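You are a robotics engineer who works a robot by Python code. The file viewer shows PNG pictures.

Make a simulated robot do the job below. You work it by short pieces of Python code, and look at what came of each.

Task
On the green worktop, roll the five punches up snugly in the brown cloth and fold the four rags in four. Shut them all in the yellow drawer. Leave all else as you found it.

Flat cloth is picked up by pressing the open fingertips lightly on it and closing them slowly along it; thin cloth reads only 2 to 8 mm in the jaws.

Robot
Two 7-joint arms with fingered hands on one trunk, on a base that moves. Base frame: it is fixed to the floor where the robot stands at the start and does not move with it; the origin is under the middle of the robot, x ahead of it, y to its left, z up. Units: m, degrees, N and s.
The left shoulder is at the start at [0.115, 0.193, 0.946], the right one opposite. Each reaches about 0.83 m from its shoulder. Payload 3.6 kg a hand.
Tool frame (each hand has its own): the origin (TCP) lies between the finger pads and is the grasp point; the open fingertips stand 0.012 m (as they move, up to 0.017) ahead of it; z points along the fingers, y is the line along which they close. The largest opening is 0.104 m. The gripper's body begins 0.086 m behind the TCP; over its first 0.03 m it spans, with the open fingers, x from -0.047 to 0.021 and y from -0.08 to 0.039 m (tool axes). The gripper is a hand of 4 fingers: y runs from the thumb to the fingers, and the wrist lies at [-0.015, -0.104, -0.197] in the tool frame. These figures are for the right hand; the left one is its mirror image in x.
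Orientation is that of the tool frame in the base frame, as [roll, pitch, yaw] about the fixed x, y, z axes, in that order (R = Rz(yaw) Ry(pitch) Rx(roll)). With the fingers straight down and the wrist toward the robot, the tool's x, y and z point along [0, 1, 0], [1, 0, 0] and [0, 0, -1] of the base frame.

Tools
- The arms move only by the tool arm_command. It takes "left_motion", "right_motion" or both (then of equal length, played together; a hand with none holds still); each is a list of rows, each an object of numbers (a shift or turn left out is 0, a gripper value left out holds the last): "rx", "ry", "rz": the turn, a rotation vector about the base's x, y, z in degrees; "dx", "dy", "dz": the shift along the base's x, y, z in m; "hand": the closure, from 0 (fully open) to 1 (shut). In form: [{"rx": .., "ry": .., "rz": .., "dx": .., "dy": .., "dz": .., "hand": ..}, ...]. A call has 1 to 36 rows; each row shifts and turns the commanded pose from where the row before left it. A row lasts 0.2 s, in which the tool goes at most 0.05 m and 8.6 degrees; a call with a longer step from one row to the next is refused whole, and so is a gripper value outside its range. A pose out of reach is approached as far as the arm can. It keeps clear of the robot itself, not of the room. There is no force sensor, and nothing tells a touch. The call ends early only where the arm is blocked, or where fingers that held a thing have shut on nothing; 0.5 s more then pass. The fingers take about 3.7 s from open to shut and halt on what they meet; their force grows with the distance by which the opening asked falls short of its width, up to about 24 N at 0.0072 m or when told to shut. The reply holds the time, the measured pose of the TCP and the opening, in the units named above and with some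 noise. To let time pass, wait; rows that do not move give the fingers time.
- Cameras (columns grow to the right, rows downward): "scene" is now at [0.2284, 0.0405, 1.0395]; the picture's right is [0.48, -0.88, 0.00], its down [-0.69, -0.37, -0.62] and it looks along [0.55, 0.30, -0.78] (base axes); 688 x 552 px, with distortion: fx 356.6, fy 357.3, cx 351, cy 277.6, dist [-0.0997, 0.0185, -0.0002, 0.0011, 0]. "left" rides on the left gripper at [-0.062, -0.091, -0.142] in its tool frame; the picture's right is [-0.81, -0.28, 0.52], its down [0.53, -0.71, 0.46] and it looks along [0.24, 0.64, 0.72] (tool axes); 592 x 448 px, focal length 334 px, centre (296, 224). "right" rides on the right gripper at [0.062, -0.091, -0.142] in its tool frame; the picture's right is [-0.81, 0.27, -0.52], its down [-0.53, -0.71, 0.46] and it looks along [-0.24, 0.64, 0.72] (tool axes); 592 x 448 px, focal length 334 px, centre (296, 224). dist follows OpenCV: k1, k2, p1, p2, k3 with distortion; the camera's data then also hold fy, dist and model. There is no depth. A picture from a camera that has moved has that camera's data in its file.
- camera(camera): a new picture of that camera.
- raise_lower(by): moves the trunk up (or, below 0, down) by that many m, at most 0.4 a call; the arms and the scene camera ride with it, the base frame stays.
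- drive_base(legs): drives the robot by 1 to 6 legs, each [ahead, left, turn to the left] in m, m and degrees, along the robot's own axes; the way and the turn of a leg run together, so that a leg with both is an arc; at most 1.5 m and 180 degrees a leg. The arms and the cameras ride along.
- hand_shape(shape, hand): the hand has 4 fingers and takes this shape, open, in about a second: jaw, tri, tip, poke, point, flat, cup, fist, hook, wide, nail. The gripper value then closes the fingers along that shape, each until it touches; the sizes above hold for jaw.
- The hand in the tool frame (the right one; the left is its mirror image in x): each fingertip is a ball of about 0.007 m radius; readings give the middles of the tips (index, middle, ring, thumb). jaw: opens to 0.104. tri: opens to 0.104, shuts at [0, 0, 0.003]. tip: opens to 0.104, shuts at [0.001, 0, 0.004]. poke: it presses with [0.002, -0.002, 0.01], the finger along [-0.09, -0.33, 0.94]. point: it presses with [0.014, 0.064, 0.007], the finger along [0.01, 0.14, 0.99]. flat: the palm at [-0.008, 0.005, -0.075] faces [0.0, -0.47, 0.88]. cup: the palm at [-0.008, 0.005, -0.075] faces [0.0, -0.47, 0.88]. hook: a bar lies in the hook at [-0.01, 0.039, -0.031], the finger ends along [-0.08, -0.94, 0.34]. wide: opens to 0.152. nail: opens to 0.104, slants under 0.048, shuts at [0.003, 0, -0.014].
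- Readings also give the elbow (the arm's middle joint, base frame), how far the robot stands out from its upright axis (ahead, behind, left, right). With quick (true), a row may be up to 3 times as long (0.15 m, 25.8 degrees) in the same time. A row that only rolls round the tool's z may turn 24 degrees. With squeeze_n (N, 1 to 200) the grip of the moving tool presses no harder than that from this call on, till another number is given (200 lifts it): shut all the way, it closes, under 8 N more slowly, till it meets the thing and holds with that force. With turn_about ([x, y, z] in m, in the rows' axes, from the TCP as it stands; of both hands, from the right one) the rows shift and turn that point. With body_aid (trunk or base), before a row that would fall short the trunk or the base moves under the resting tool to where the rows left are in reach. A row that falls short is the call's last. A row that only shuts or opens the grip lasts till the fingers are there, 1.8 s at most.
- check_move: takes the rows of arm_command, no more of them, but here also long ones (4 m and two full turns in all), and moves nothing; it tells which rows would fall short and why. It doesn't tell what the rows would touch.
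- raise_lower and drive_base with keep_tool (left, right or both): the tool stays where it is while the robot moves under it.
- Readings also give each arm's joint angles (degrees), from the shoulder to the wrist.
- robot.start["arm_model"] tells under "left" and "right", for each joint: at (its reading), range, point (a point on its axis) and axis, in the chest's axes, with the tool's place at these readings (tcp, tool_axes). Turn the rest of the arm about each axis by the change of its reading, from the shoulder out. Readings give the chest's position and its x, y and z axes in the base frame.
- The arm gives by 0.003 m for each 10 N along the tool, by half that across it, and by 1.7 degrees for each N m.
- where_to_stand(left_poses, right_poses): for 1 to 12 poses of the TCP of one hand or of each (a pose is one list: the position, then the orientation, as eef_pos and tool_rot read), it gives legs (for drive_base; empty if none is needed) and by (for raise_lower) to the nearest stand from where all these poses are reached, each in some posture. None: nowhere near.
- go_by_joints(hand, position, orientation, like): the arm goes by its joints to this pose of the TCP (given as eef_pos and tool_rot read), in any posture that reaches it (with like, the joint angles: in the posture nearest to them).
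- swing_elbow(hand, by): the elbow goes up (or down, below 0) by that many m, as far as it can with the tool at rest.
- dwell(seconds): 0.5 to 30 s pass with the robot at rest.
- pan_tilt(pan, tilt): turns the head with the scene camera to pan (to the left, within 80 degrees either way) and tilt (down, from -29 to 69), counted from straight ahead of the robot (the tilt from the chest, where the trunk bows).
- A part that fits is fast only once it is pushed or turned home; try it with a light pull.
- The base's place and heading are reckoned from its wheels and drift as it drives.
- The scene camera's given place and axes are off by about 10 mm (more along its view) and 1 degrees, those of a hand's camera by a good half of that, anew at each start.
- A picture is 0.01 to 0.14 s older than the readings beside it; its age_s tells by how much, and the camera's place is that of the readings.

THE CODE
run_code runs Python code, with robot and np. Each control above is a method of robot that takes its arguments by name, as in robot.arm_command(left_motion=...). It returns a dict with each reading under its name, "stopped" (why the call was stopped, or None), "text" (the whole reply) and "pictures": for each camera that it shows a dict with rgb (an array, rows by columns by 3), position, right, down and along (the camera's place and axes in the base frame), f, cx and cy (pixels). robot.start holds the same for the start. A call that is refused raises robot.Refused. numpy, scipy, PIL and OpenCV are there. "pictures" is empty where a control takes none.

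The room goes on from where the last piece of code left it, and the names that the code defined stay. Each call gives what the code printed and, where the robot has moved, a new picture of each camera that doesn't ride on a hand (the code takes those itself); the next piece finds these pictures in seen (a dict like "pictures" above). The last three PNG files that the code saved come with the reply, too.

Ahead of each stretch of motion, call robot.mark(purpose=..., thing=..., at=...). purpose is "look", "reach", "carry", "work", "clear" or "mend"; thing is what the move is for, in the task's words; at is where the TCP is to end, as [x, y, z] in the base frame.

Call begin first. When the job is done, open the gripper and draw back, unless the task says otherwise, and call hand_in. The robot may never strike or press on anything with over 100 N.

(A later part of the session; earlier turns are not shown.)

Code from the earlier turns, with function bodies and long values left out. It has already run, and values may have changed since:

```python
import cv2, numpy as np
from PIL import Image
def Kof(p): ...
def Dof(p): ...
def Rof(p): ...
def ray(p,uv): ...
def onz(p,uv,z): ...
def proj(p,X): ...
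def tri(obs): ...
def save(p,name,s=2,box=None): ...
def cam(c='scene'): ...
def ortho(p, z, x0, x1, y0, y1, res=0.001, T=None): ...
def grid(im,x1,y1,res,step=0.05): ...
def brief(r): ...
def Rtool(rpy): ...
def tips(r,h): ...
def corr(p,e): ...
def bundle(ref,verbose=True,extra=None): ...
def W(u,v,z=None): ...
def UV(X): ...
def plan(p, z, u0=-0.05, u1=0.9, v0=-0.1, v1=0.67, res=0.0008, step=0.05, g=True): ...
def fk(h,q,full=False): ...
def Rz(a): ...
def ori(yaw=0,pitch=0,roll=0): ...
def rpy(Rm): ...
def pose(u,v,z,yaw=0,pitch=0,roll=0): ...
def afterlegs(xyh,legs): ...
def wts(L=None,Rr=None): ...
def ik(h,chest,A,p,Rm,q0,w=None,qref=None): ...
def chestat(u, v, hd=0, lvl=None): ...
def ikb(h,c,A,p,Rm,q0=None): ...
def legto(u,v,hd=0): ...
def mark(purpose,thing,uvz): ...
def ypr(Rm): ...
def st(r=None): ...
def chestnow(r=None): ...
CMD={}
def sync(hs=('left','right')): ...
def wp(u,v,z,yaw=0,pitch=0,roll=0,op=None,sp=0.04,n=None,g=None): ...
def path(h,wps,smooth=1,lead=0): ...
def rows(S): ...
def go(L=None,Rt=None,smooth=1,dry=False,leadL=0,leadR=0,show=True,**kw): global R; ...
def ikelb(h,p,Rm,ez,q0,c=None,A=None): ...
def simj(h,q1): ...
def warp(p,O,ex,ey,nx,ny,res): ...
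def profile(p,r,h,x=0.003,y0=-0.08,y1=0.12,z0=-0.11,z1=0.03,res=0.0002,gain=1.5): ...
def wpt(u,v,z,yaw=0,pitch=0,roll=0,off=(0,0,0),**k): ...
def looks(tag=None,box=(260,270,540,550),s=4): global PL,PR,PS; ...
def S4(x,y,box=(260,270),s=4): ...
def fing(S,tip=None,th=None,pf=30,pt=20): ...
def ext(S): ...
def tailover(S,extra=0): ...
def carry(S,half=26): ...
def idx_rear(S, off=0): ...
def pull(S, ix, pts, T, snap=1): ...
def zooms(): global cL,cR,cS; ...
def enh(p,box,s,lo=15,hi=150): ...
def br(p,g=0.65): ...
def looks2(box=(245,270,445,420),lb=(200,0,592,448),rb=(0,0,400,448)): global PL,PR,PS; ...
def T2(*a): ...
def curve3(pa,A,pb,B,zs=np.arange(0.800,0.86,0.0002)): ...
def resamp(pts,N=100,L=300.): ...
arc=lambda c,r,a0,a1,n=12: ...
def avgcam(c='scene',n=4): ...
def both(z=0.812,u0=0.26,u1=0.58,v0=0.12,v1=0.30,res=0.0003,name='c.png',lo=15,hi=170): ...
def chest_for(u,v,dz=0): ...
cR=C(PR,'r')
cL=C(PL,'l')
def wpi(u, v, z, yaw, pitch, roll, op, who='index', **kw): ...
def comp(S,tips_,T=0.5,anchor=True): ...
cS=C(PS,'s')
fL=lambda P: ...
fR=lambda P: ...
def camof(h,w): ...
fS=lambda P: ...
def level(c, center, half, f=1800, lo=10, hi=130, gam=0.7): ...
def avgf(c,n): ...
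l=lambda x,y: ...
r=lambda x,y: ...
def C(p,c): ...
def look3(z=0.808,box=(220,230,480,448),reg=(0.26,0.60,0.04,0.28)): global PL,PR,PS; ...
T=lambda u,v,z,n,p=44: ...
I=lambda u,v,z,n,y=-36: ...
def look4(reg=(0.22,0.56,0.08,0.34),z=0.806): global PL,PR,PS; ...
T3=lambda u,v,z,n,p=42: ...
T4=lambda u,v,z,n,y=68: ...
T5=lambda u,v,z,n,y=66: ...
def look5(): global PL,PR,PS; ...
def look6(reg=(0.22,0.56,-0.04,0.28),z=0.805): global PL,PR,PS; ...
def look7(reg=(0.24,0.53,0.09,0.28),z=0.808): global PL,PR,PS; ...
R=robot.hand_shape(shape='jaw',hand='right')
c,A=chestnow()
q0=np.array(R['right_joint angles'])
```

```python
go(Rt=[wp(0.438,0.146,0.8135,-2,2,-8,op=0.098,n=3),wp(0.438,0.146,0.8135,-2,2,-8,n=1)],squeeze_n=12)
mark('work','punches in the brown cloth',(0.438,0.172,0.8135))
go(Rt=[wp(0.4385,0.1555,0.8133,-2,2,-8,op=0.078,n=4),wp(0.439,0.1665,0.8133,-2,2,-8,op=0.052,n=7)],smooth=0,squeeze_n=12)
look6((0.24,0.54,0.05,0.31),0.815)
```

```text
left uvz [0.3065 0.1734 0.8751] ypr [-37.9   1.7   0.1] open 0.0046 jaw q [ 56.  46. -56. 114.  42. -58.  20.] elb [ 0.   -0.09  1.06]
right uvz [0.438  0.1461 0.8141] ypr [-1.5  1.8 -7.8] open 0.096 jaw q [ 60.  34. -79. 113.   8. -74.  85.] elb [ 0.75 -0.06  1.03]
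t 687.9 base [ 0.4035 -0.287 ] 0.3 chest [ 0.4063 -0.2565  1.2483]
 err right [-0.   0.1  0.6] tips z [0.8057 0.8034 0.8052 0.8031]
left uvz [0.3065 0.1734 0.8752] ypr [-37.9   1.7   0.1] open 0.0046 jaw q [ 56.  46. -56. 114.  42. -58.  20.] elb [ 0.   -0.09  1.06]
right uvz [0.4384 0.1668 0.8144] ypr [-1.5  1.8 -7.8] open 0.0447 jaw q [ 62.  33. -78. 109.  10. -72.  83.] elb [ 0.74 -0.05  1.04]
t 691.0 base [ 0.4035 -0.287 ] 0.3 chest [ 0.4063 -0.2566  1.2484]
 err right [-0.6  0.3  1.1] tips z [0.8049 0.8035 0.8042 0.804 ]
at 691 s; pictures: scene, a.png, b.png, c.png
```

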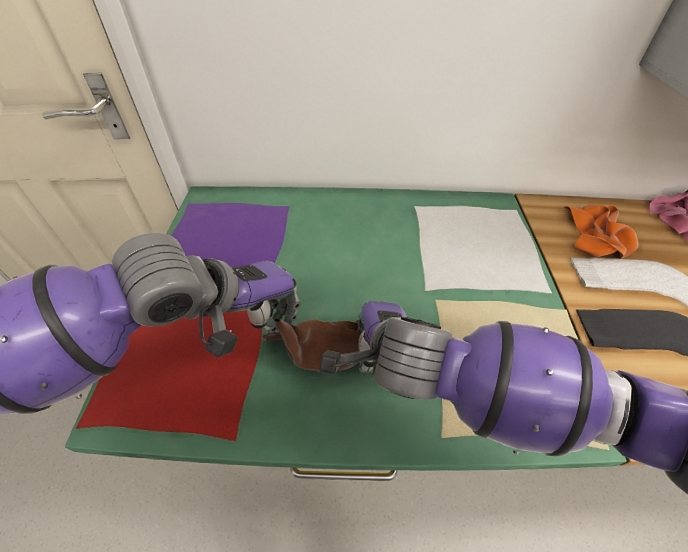

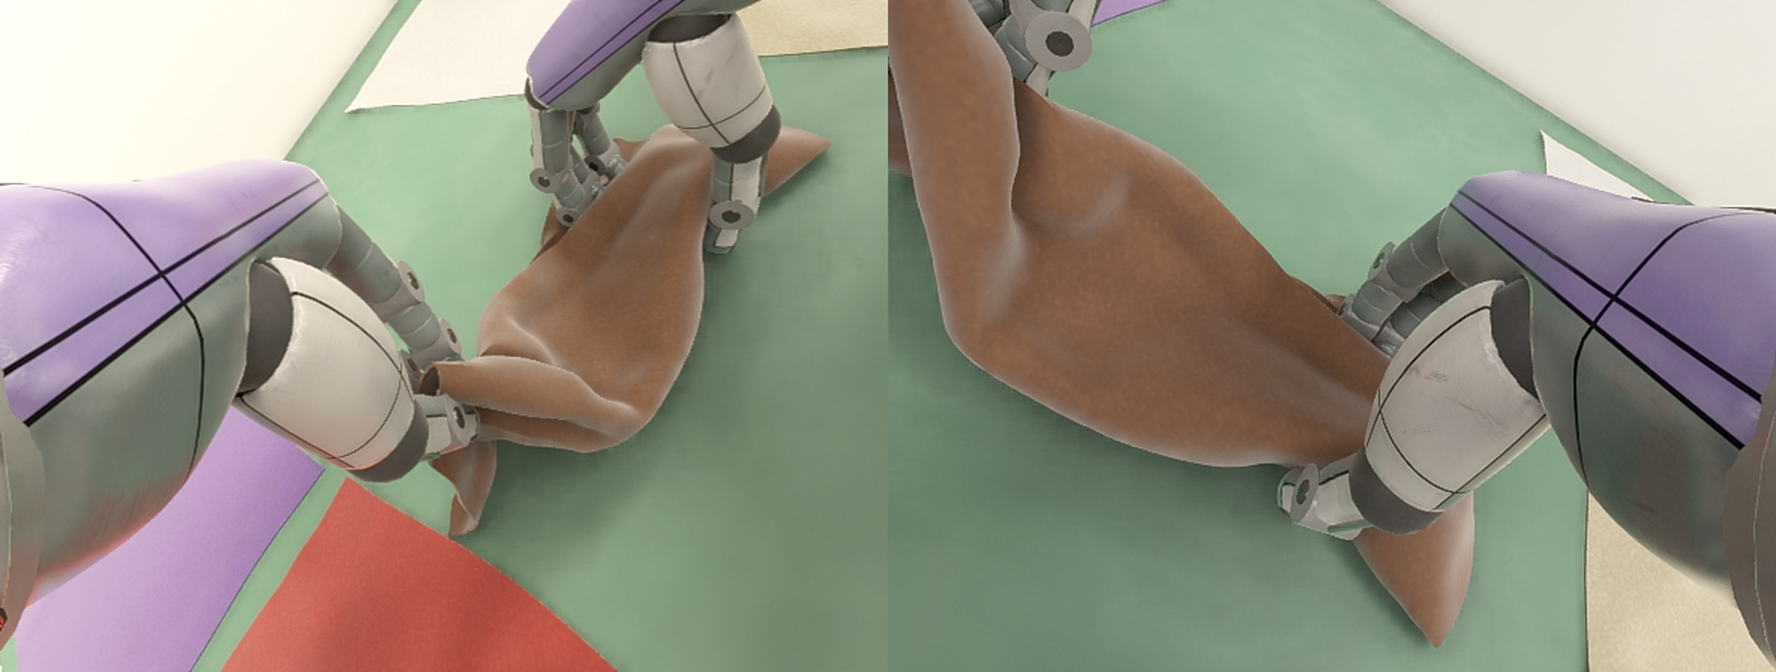

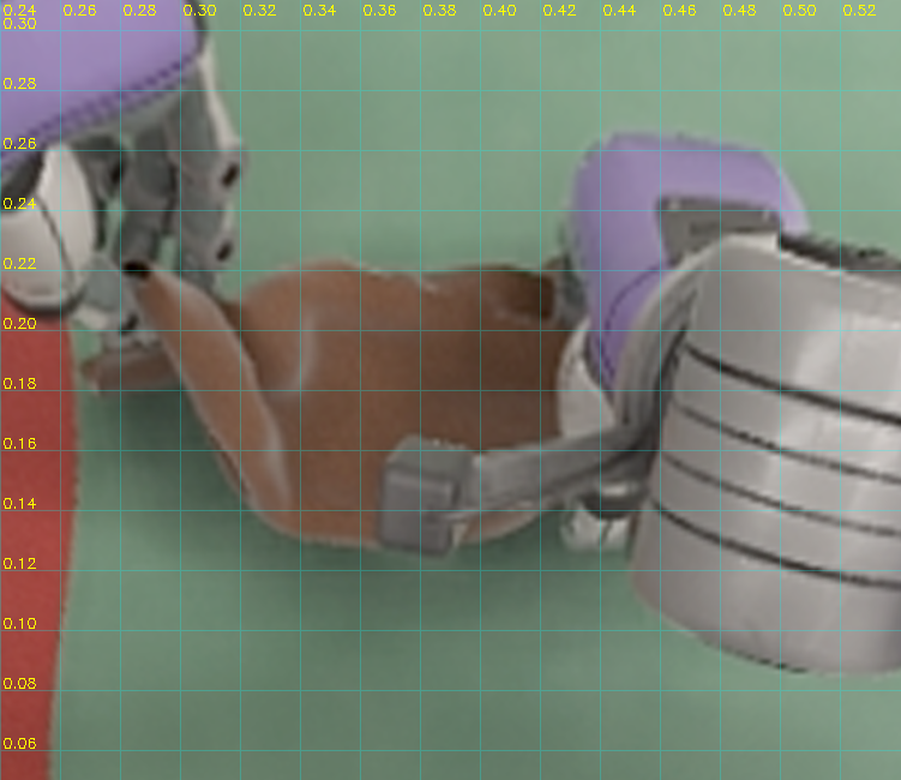

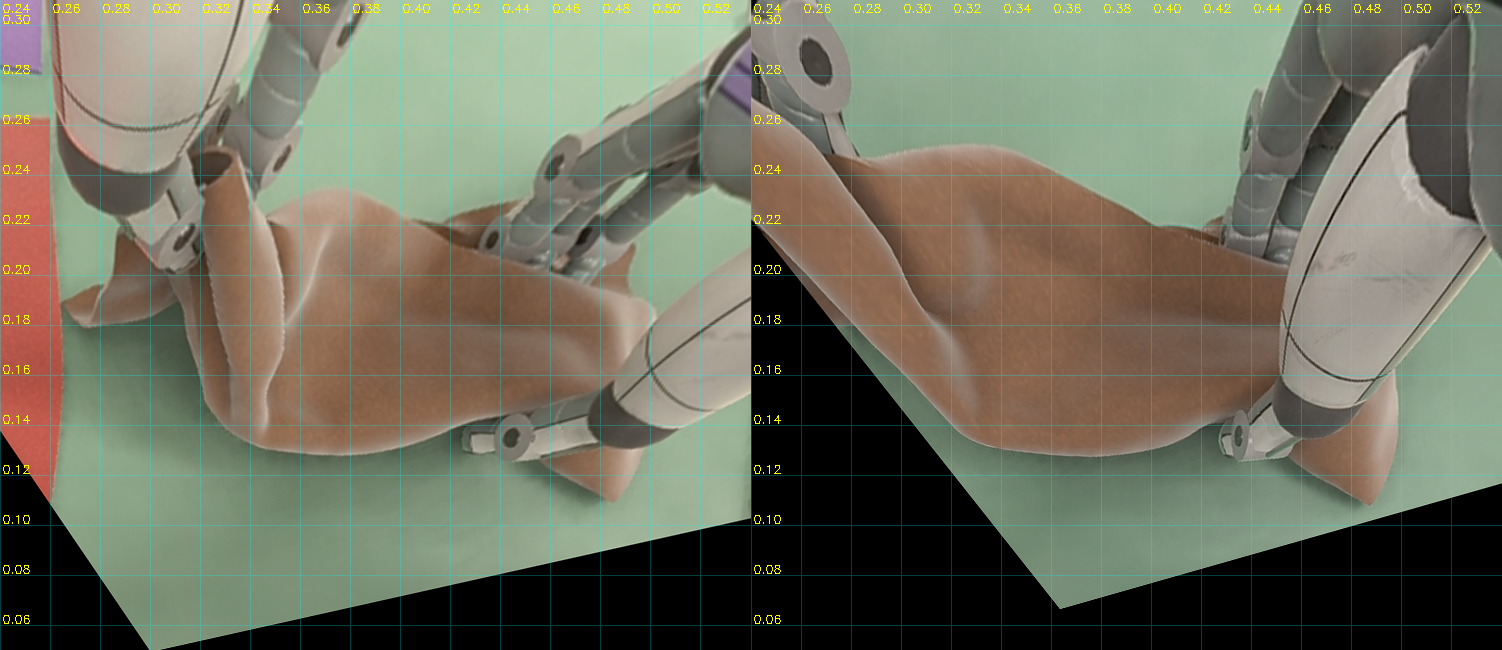

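```python
go(Rt=[wp(0.439,0.173,0.8136,-2,2,-8,op=0.025,n=5),wp(0.439,0.173,0.8136,-2,2,-8,g=1,n=1)],smooth=0,squeeze_n=12)
op=R['right_opening']
if 0.022<op<0.05:
    mark('work','punches in the brown cloth',(0.44,0.10,0.875))
    go(L=[wp(0.306,0.172,0.876,-38,2,0,n=2),wp(0.305,0.170,0.877,-38,2,0,n=3)],
       Rt=[wp(0.4395,0.173,0.822,-1,0,-6,n=2),wp(0.440,0.172,0.840,0,-5,-3,n=3)],squeeze_n=13)
look6((0.24,0.54,0.05,0.31),0.835)
```

```text
left uvz [0.3065 0.1734 0.8752] ypr [-37.9   1.8   0.1] open 0.0046 jaw q [ 56.  46. -56. 114.  42. -58.  20.] elb [ 0.   -0.09  1.06]
right uvz [0.4383 0.1729 0.8145] ypr [-1.5  1.8 -7.7] open 0.0423 jaw q [ 63.  33. -78. 108.  11. -71.  84.] elb [ 0.74 -0.05  1.04]
t 693.1 base [ 0.4035 -0.287 ] 0.3 chest [ 0.4063 -0.2568  1.2485]
 err right [-0.7 -0.1  0.9] tips z [0.8058 0.8046 0.8051 0.8036]
left uvz [0.3054 0.1701 0.8766] ypr [-37.9   1.8   0.1] open 0.0035 jaw q [ 56.  47. -56. 115.  42. -58.  20.] elb [ 0.   -0.09  1.06]
right uvz [0.4396 0.1715 0.8403] ypr [ 0.4 -5.  -2.7] open 0.0212 jaw q [ 68.  31. -77. 108.  23. -80.  76.] elb [ 0.73 -0.02  1.06]
t 694.8 base [ 0.4035 -0.287 ] 0.3 chest [ 0.4064 -0.2567  1.2484]
 err left [ 0.4  0.1 -0.4] tips z [0.8648 0.8664 0.8689 0.8689]
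 err right [-0.4 -0.5  0.3] tips z [0.8308 0.8292 0.83   0.8352]
at 695 s; pictures: scene, a.png, b.png, c.png
```

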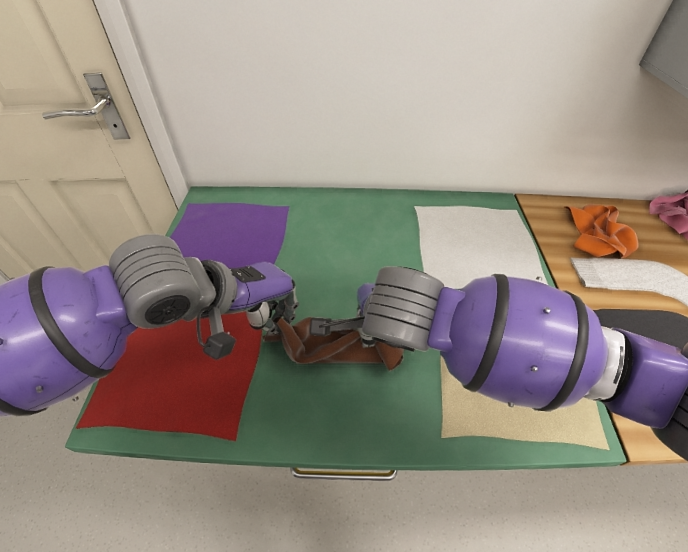

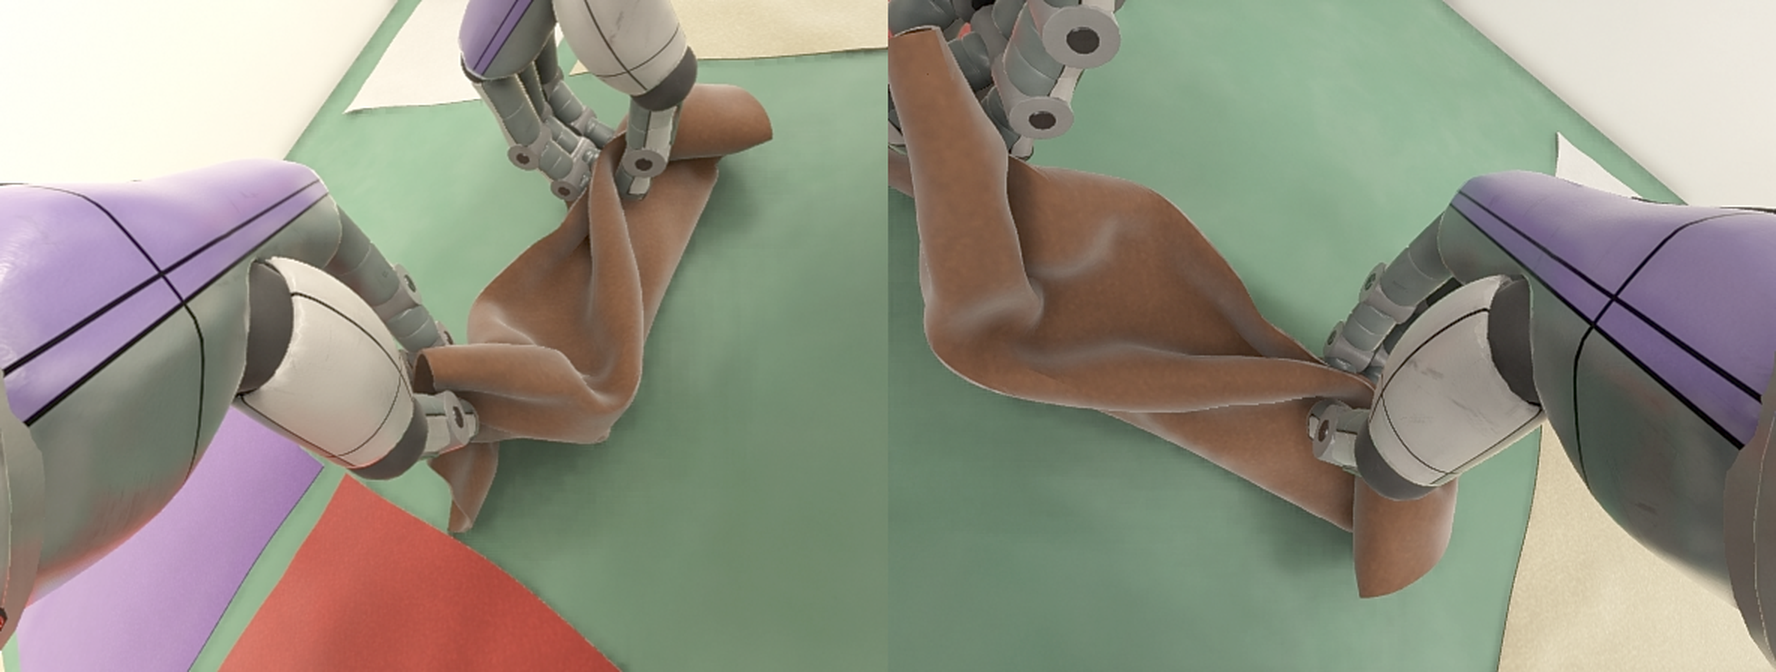

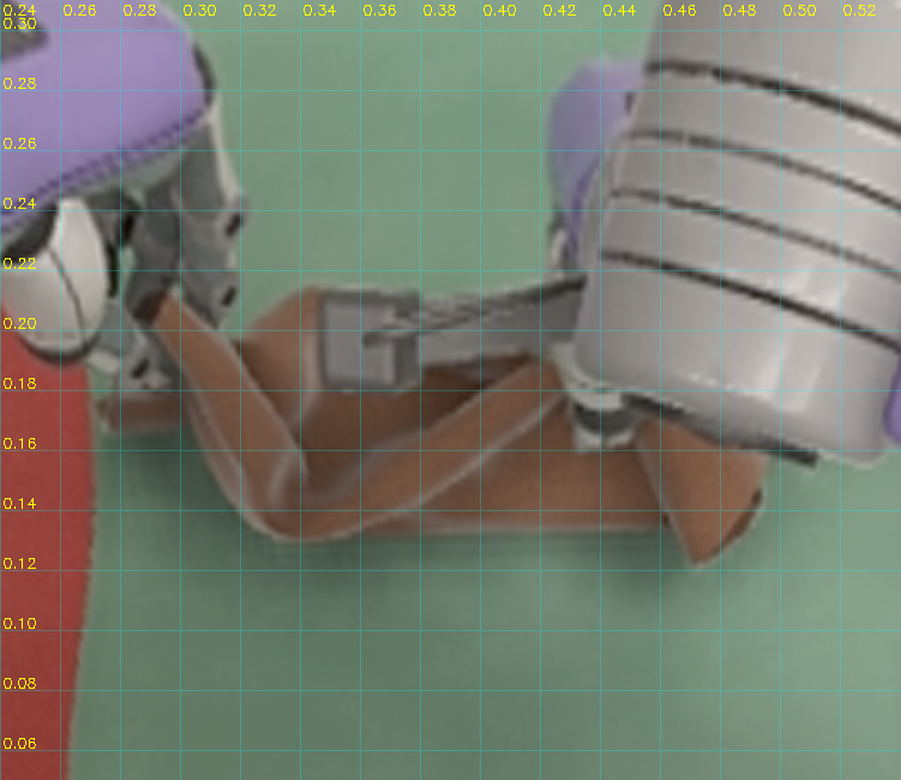

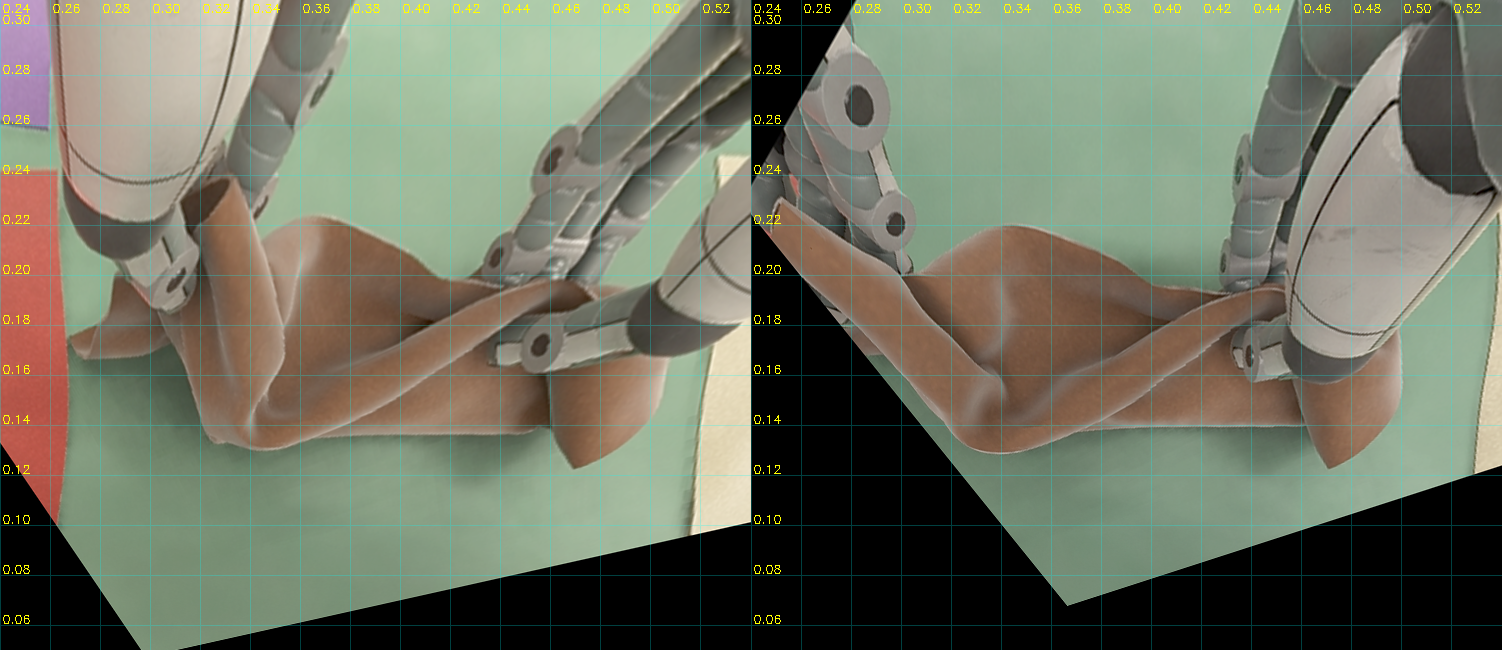

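```python
PS,PL,PR=avgcam('scene',6),avgcam('left',4),avgcam('right',4);zooms()
ctr=W(0.40,0.165,0.83)
save(level(cL,ctr,(600,420),f=1300,lo=20,hi=200),'a.png',1.2)
save(level(cR,ctr,(600,420),f=1000,lo=15,hi=170),'b.png',1.2)
save(level(cS,W(0.39,0.165,0.83),(600,330),f=2400,lo=15,hi=150),'c.png',1.2)
print(np.round([UV(t) for t in tips(R,'right')],4));print(np.round([UV(t) for t in tips(R,'left')],4))
for nm,c in (('S',cS),('L',cL),('R',cR)): print(nm,UV(c['position']))
```

```text
[[0.4335 0.1823 0.8378]
 [0.4514 0.1873 0.8362]
 [0.4671 0.1943 0.837 ]
 [0.4392 0.1677 0.8422]]
[[0.3168 0.1759 0.8718]
 [0.3008 0.1824 0.8734]
 [0.2871 0.1907 0.8759]
 [0.3048 0.1658 0.8759]]
S [ 0.4135 -0.1172  1.3282]
L [0.2887 0.0591 1.0134]
R [0.3865 0.0903 0.9933]
at 695 s; pictures: a.png, b.png, c.png
```

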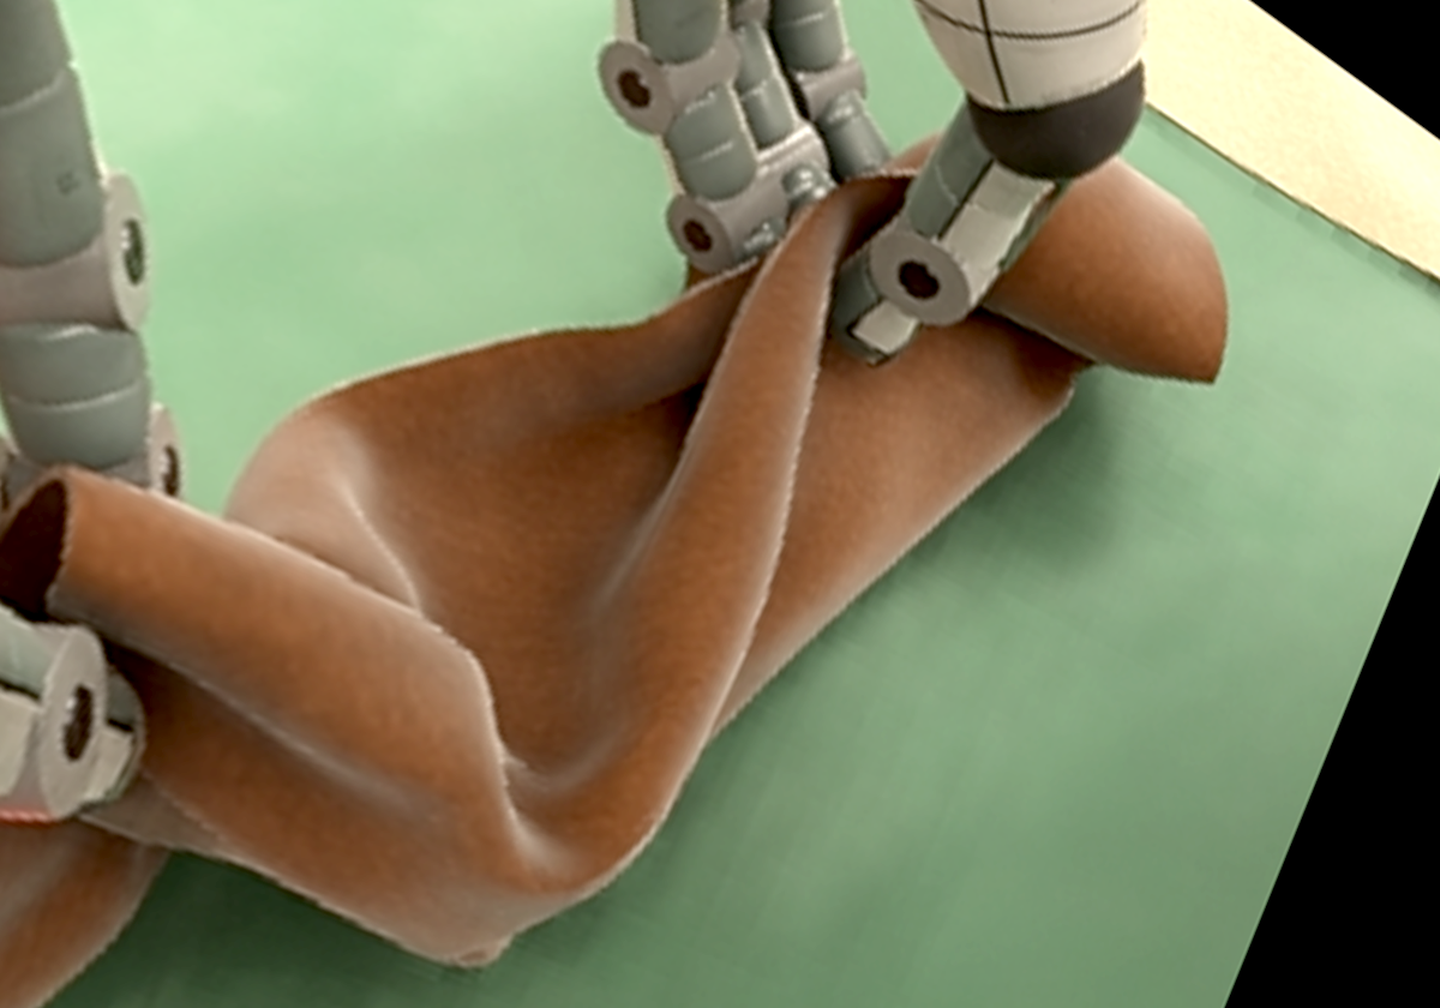

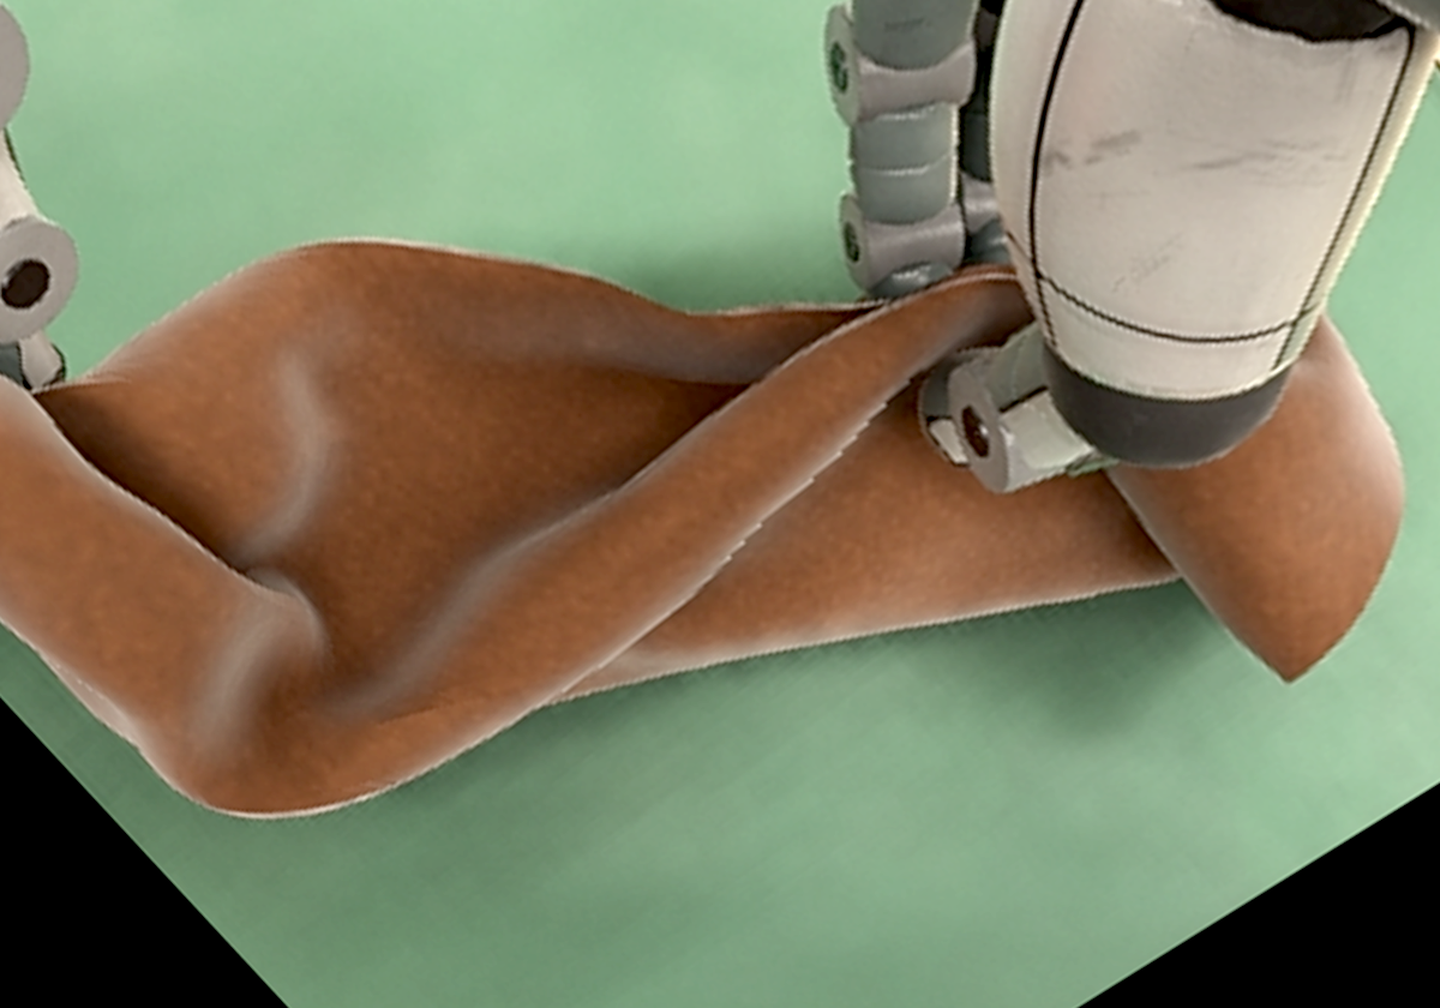

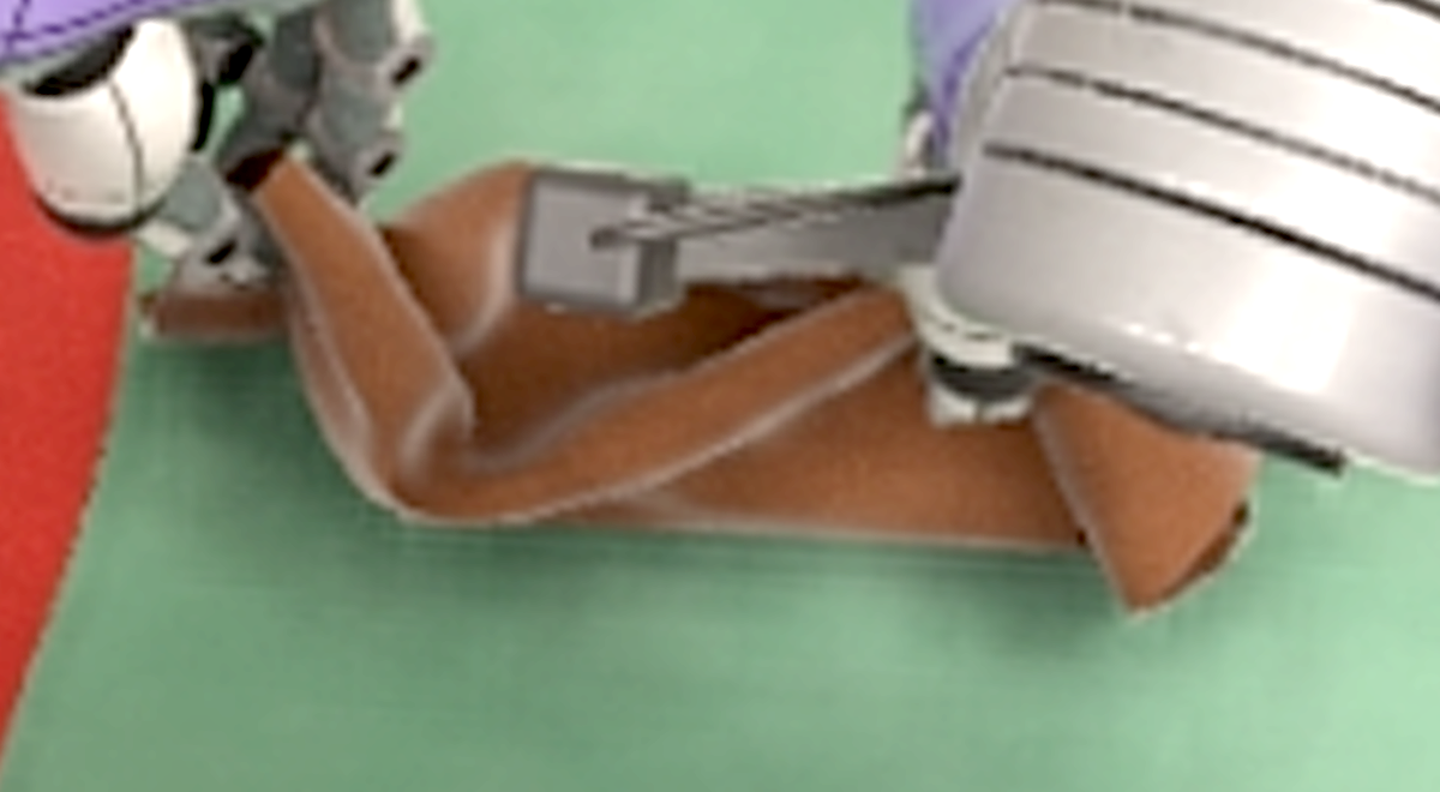

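```python
PR0,PL0,PS0=PR,PL,PS;cR0,cL0,cS0=cR,cL,cS
go(L=[wp(0.305,0.170,0.883,-38,2,0,n=3)],Rt=[wp(0.440,0.172,0.852,0,-5,-3,n=3)],squeeze_n=14)
PS,PL,PR=avgcam('scene',4),avgcam('left',3),avgcam('right',3);zooms()
print(np.round([UV(t) for t in tips(R,'right')],4))
b=(0,20,400,400)
save(np.hstack([enh(PR0,b,2.2,15,170),enh(PR,b,2.2,15,170)]),'a.png')
b=(260,20,560,380)
save(np.hstack([enh(PL0,b,2.6,20,220),enh(PL,b,2.6,20,220)]),'b.png')
save(np.vstack([level(c,W(0.39,0.165,0.83),(600,260),f=2400,lo=15,hi=150) for c in (cS0,cS)]),'c.png',1)
```

```text
left uvz [0.3057 0.1703 0.882 ] ypr [-37.9   1.7   0.1] open 0.0023 jaw q [ 57.  47. -56. 115.  43. -59.  21.] elb [ 0.   -0.09  1.06]
right uvz [0.4393 0.1724 0.8528] ypr [ 0.3 -5.1 -2.8] open 0.0113 jaw q [ 69.  31. -76. 109.  24. -81.  75.] elb [ 0.73 -0.02  1.06]
t 696.2 base [ 0.4035 -0.287 ] 0.3 chest [ 0.4064 -0.2566  1.2484]
 err left [ 0.7  0.3 -1. ] tips z [0.8703 0.8718 0.874  0.8743]
 err right [-0.7  0.4  0.8] tips z [0.8424 0.8421 0.8438 0.8459]
[[0.4325 0.1836 0.8494]
 [0.4501 0.1834 0.8491]
 [0.4665 0.1927 0.8508]
 [0.4386 0.1679 0.8529]]
at 697 s; pictures: scene, c.png
```

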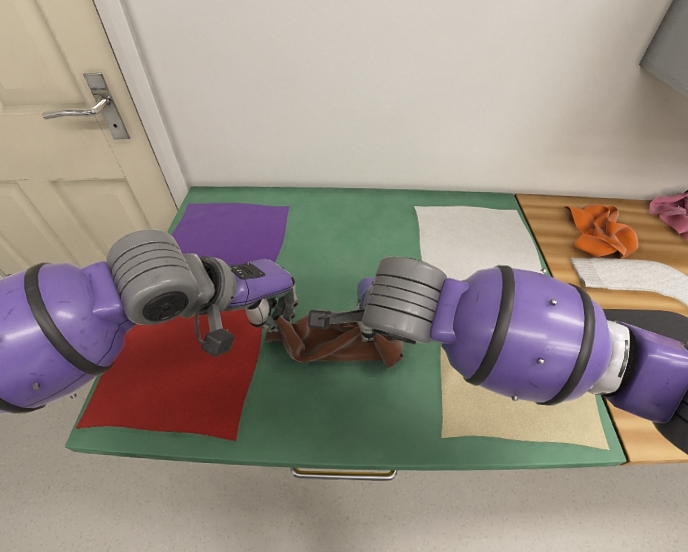

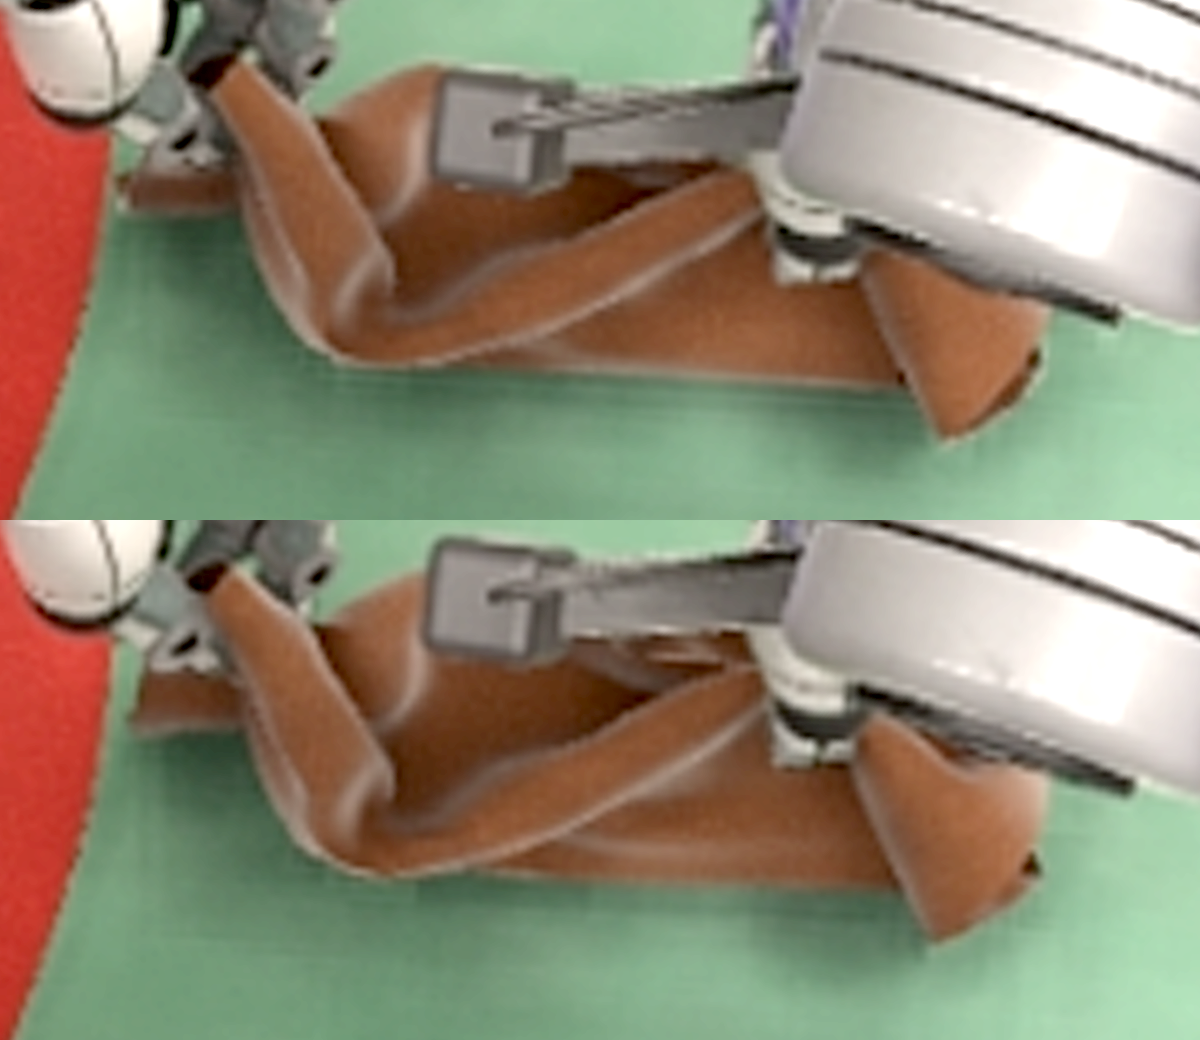

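```python
b=(0,20,400,400)
Image.fromarray(np.hstack([enh(PR0,b,2.2,15,170),enh(PR,b,2.2,15,170)])).save('d.png')
b=(260,20,560,380)
Image.fromarray(np.hstack([enh(PL0,b,2.6,20,220),enh(PL,b,2.6,20,220)])).save('e.png')
```

```text
at 697 s; pictures: d.png, e.png
```

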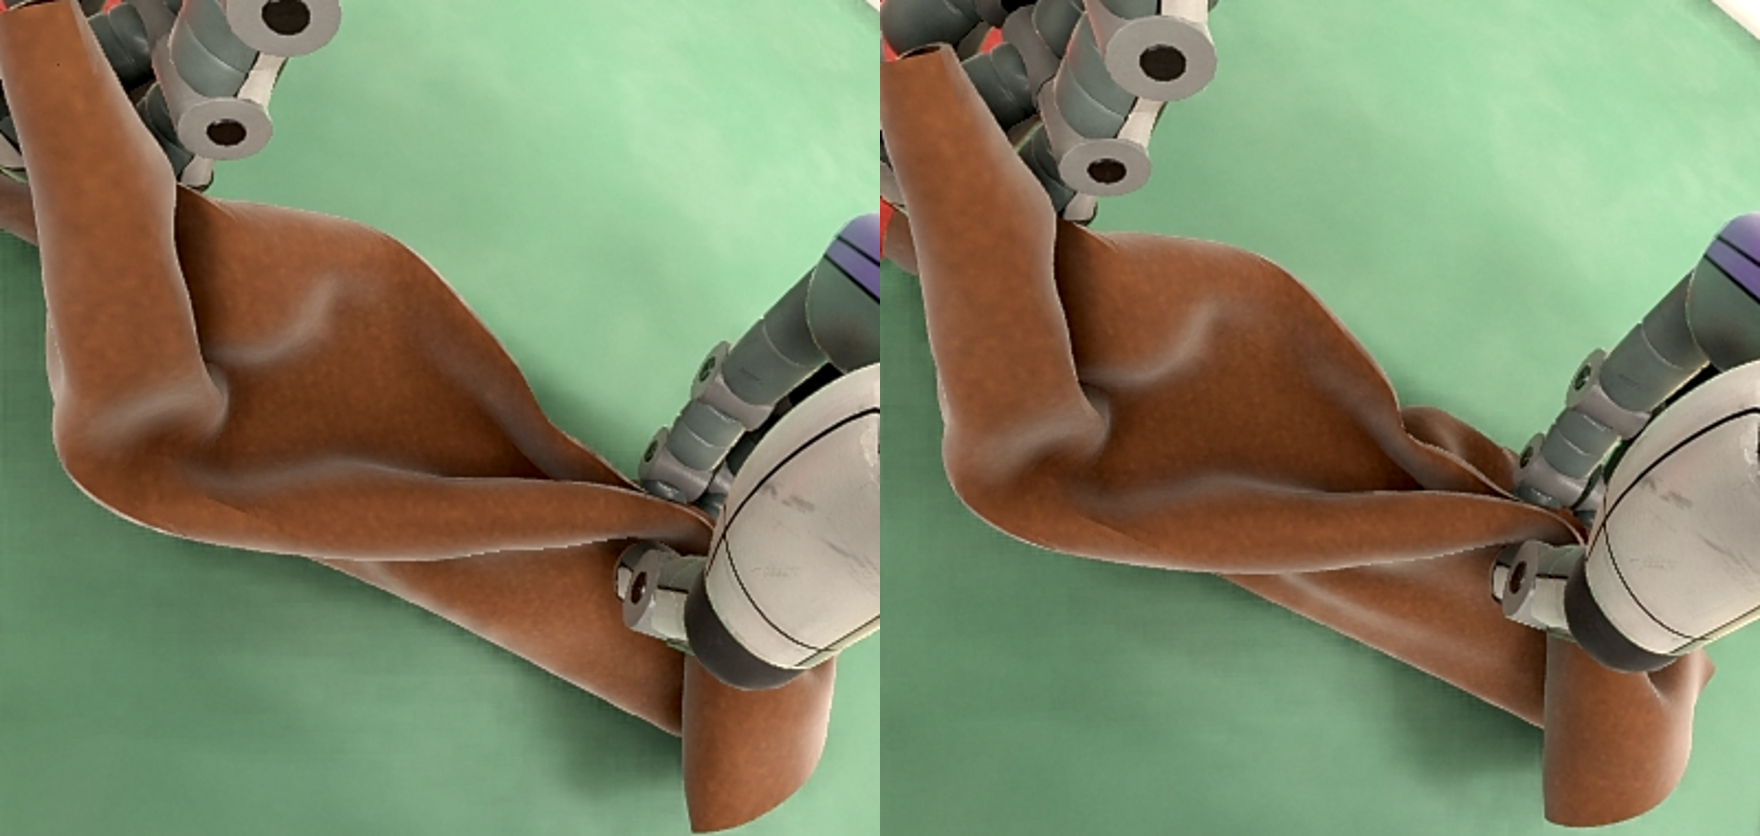

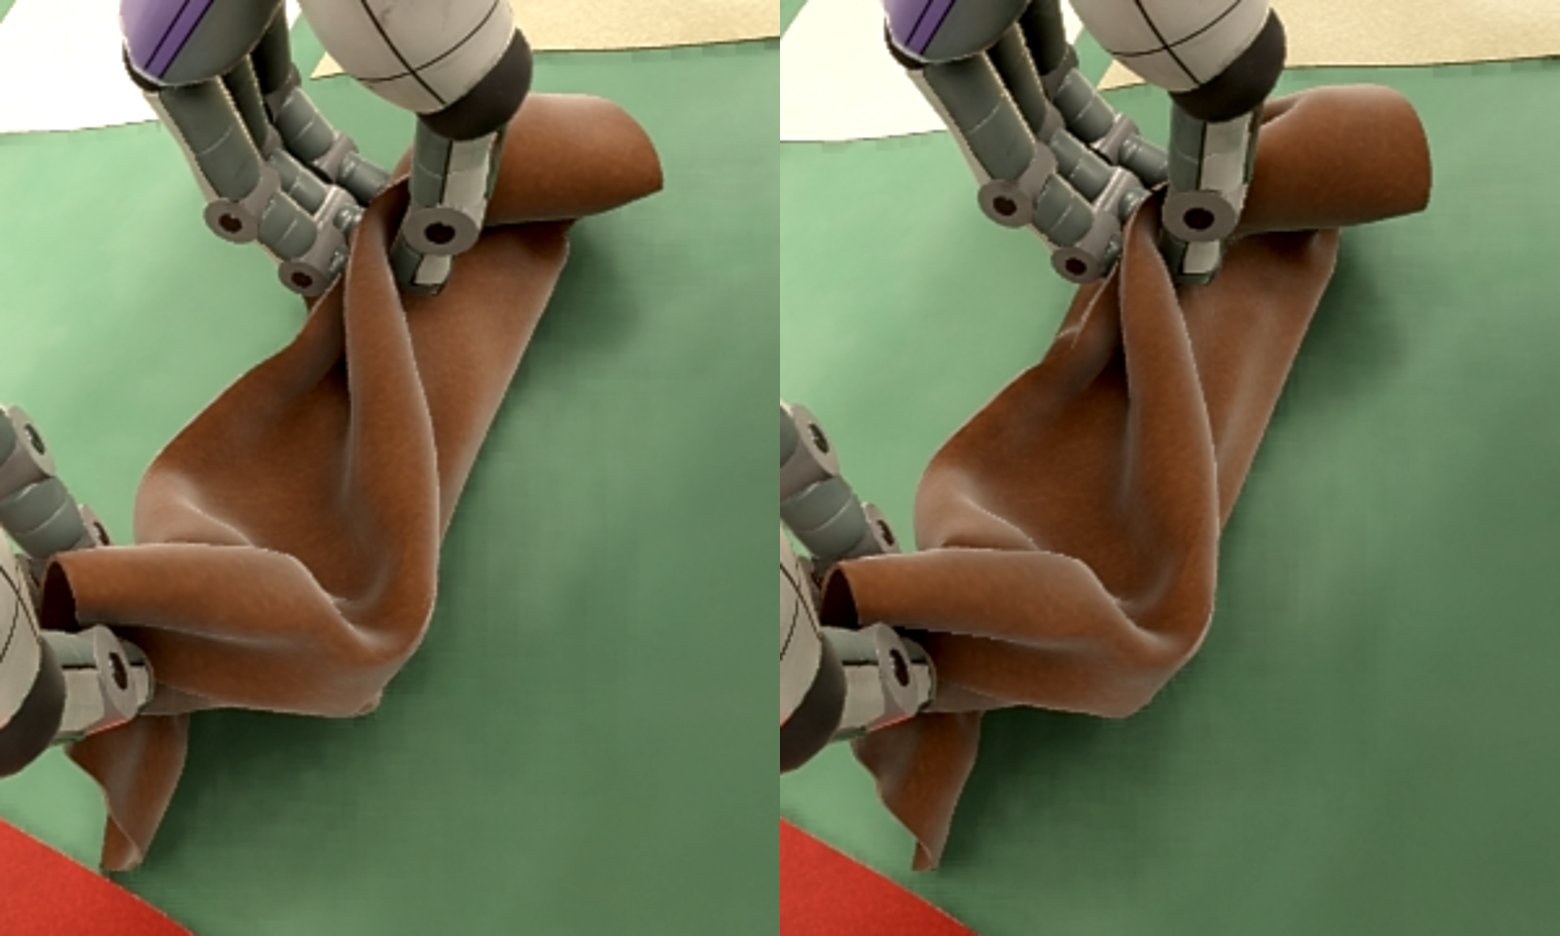

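```python
mark('mend','punches in the brown cloth',(0.44,0.165,0.84))
go(L=[wp(0.301,0.170,0.858,-32,2,0,n=3),wp(0.294,0.172,0.830,-20,2,0,n=4)],
   Rt=[wp(0.440,0.166,0.842,0,-2,-4,n=3),wp(0.440,0.162,0.837,0,0,-5,n=4)],squeeze_n=12)
go(Rt=[wp(0.440,0.166,0.840,0,1,-6,op=0.06,n=8),wp(0.440,0.166,0.848,0,2,-8,op=0.10,n=8)],smooth=0)
look6((0.24,0.54,0.05,0.31),0.815)
```

```text
left uvz [0.2943 0.1721 0.8298] ypr [-19.9   1.8   0.1] open 0.0014 jaw q [ 47.  42. -53. 112.  22. -62.  39.] elb [ 0.02 -0.11  1.03]
right uvz [0.4397 0.1616 0.8379] ypr [ 0.1 -0.4 -4.9] open 0.007 jaw q [ 66.  33. -78. 112.  16. -78.  80.] elb [ 0.74 -0.04  1.05]
t 698.8 base [ 0.4035 -0.287 ] 0.3 chest [ 0.4062 -0.2572  1.2491]
 err left [ 0.3  0.1 -0.2] tips z [0.8181 0.8199 0.8218 0.8206]
 err right [-0.3 -0.4  0.9] tips z [0.8275 0.8266 0.8291 0.8297]
left uvz [0.2944 0.1718 0.8302] ypr [-19.9   1.7   0.1] open 0.0014 jaw q [ 47.  42. -53. 113.  22. -62.  39.] elb [ 0.02 -0.11  1.03]
right uvz [0.44   0.1658 0.8491] ypr [-0.   1.7 -8. ] open 0.0977 jaw q [ 65.  35. -77. 114.  14. -75.  82.] elb [ 0.75 -0.04  1.05]
t 702.5 base [ 0.4035 -0.287 ] 0.3 chest [ 0.4065 -0.2571  1.249 ]
 err right [ 0.  -0.2  1.1] tips z [0.8413 0.8383 0.8395 0.8383]
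at 703 s; pictures: scene, a.png, b.png, c.png
```

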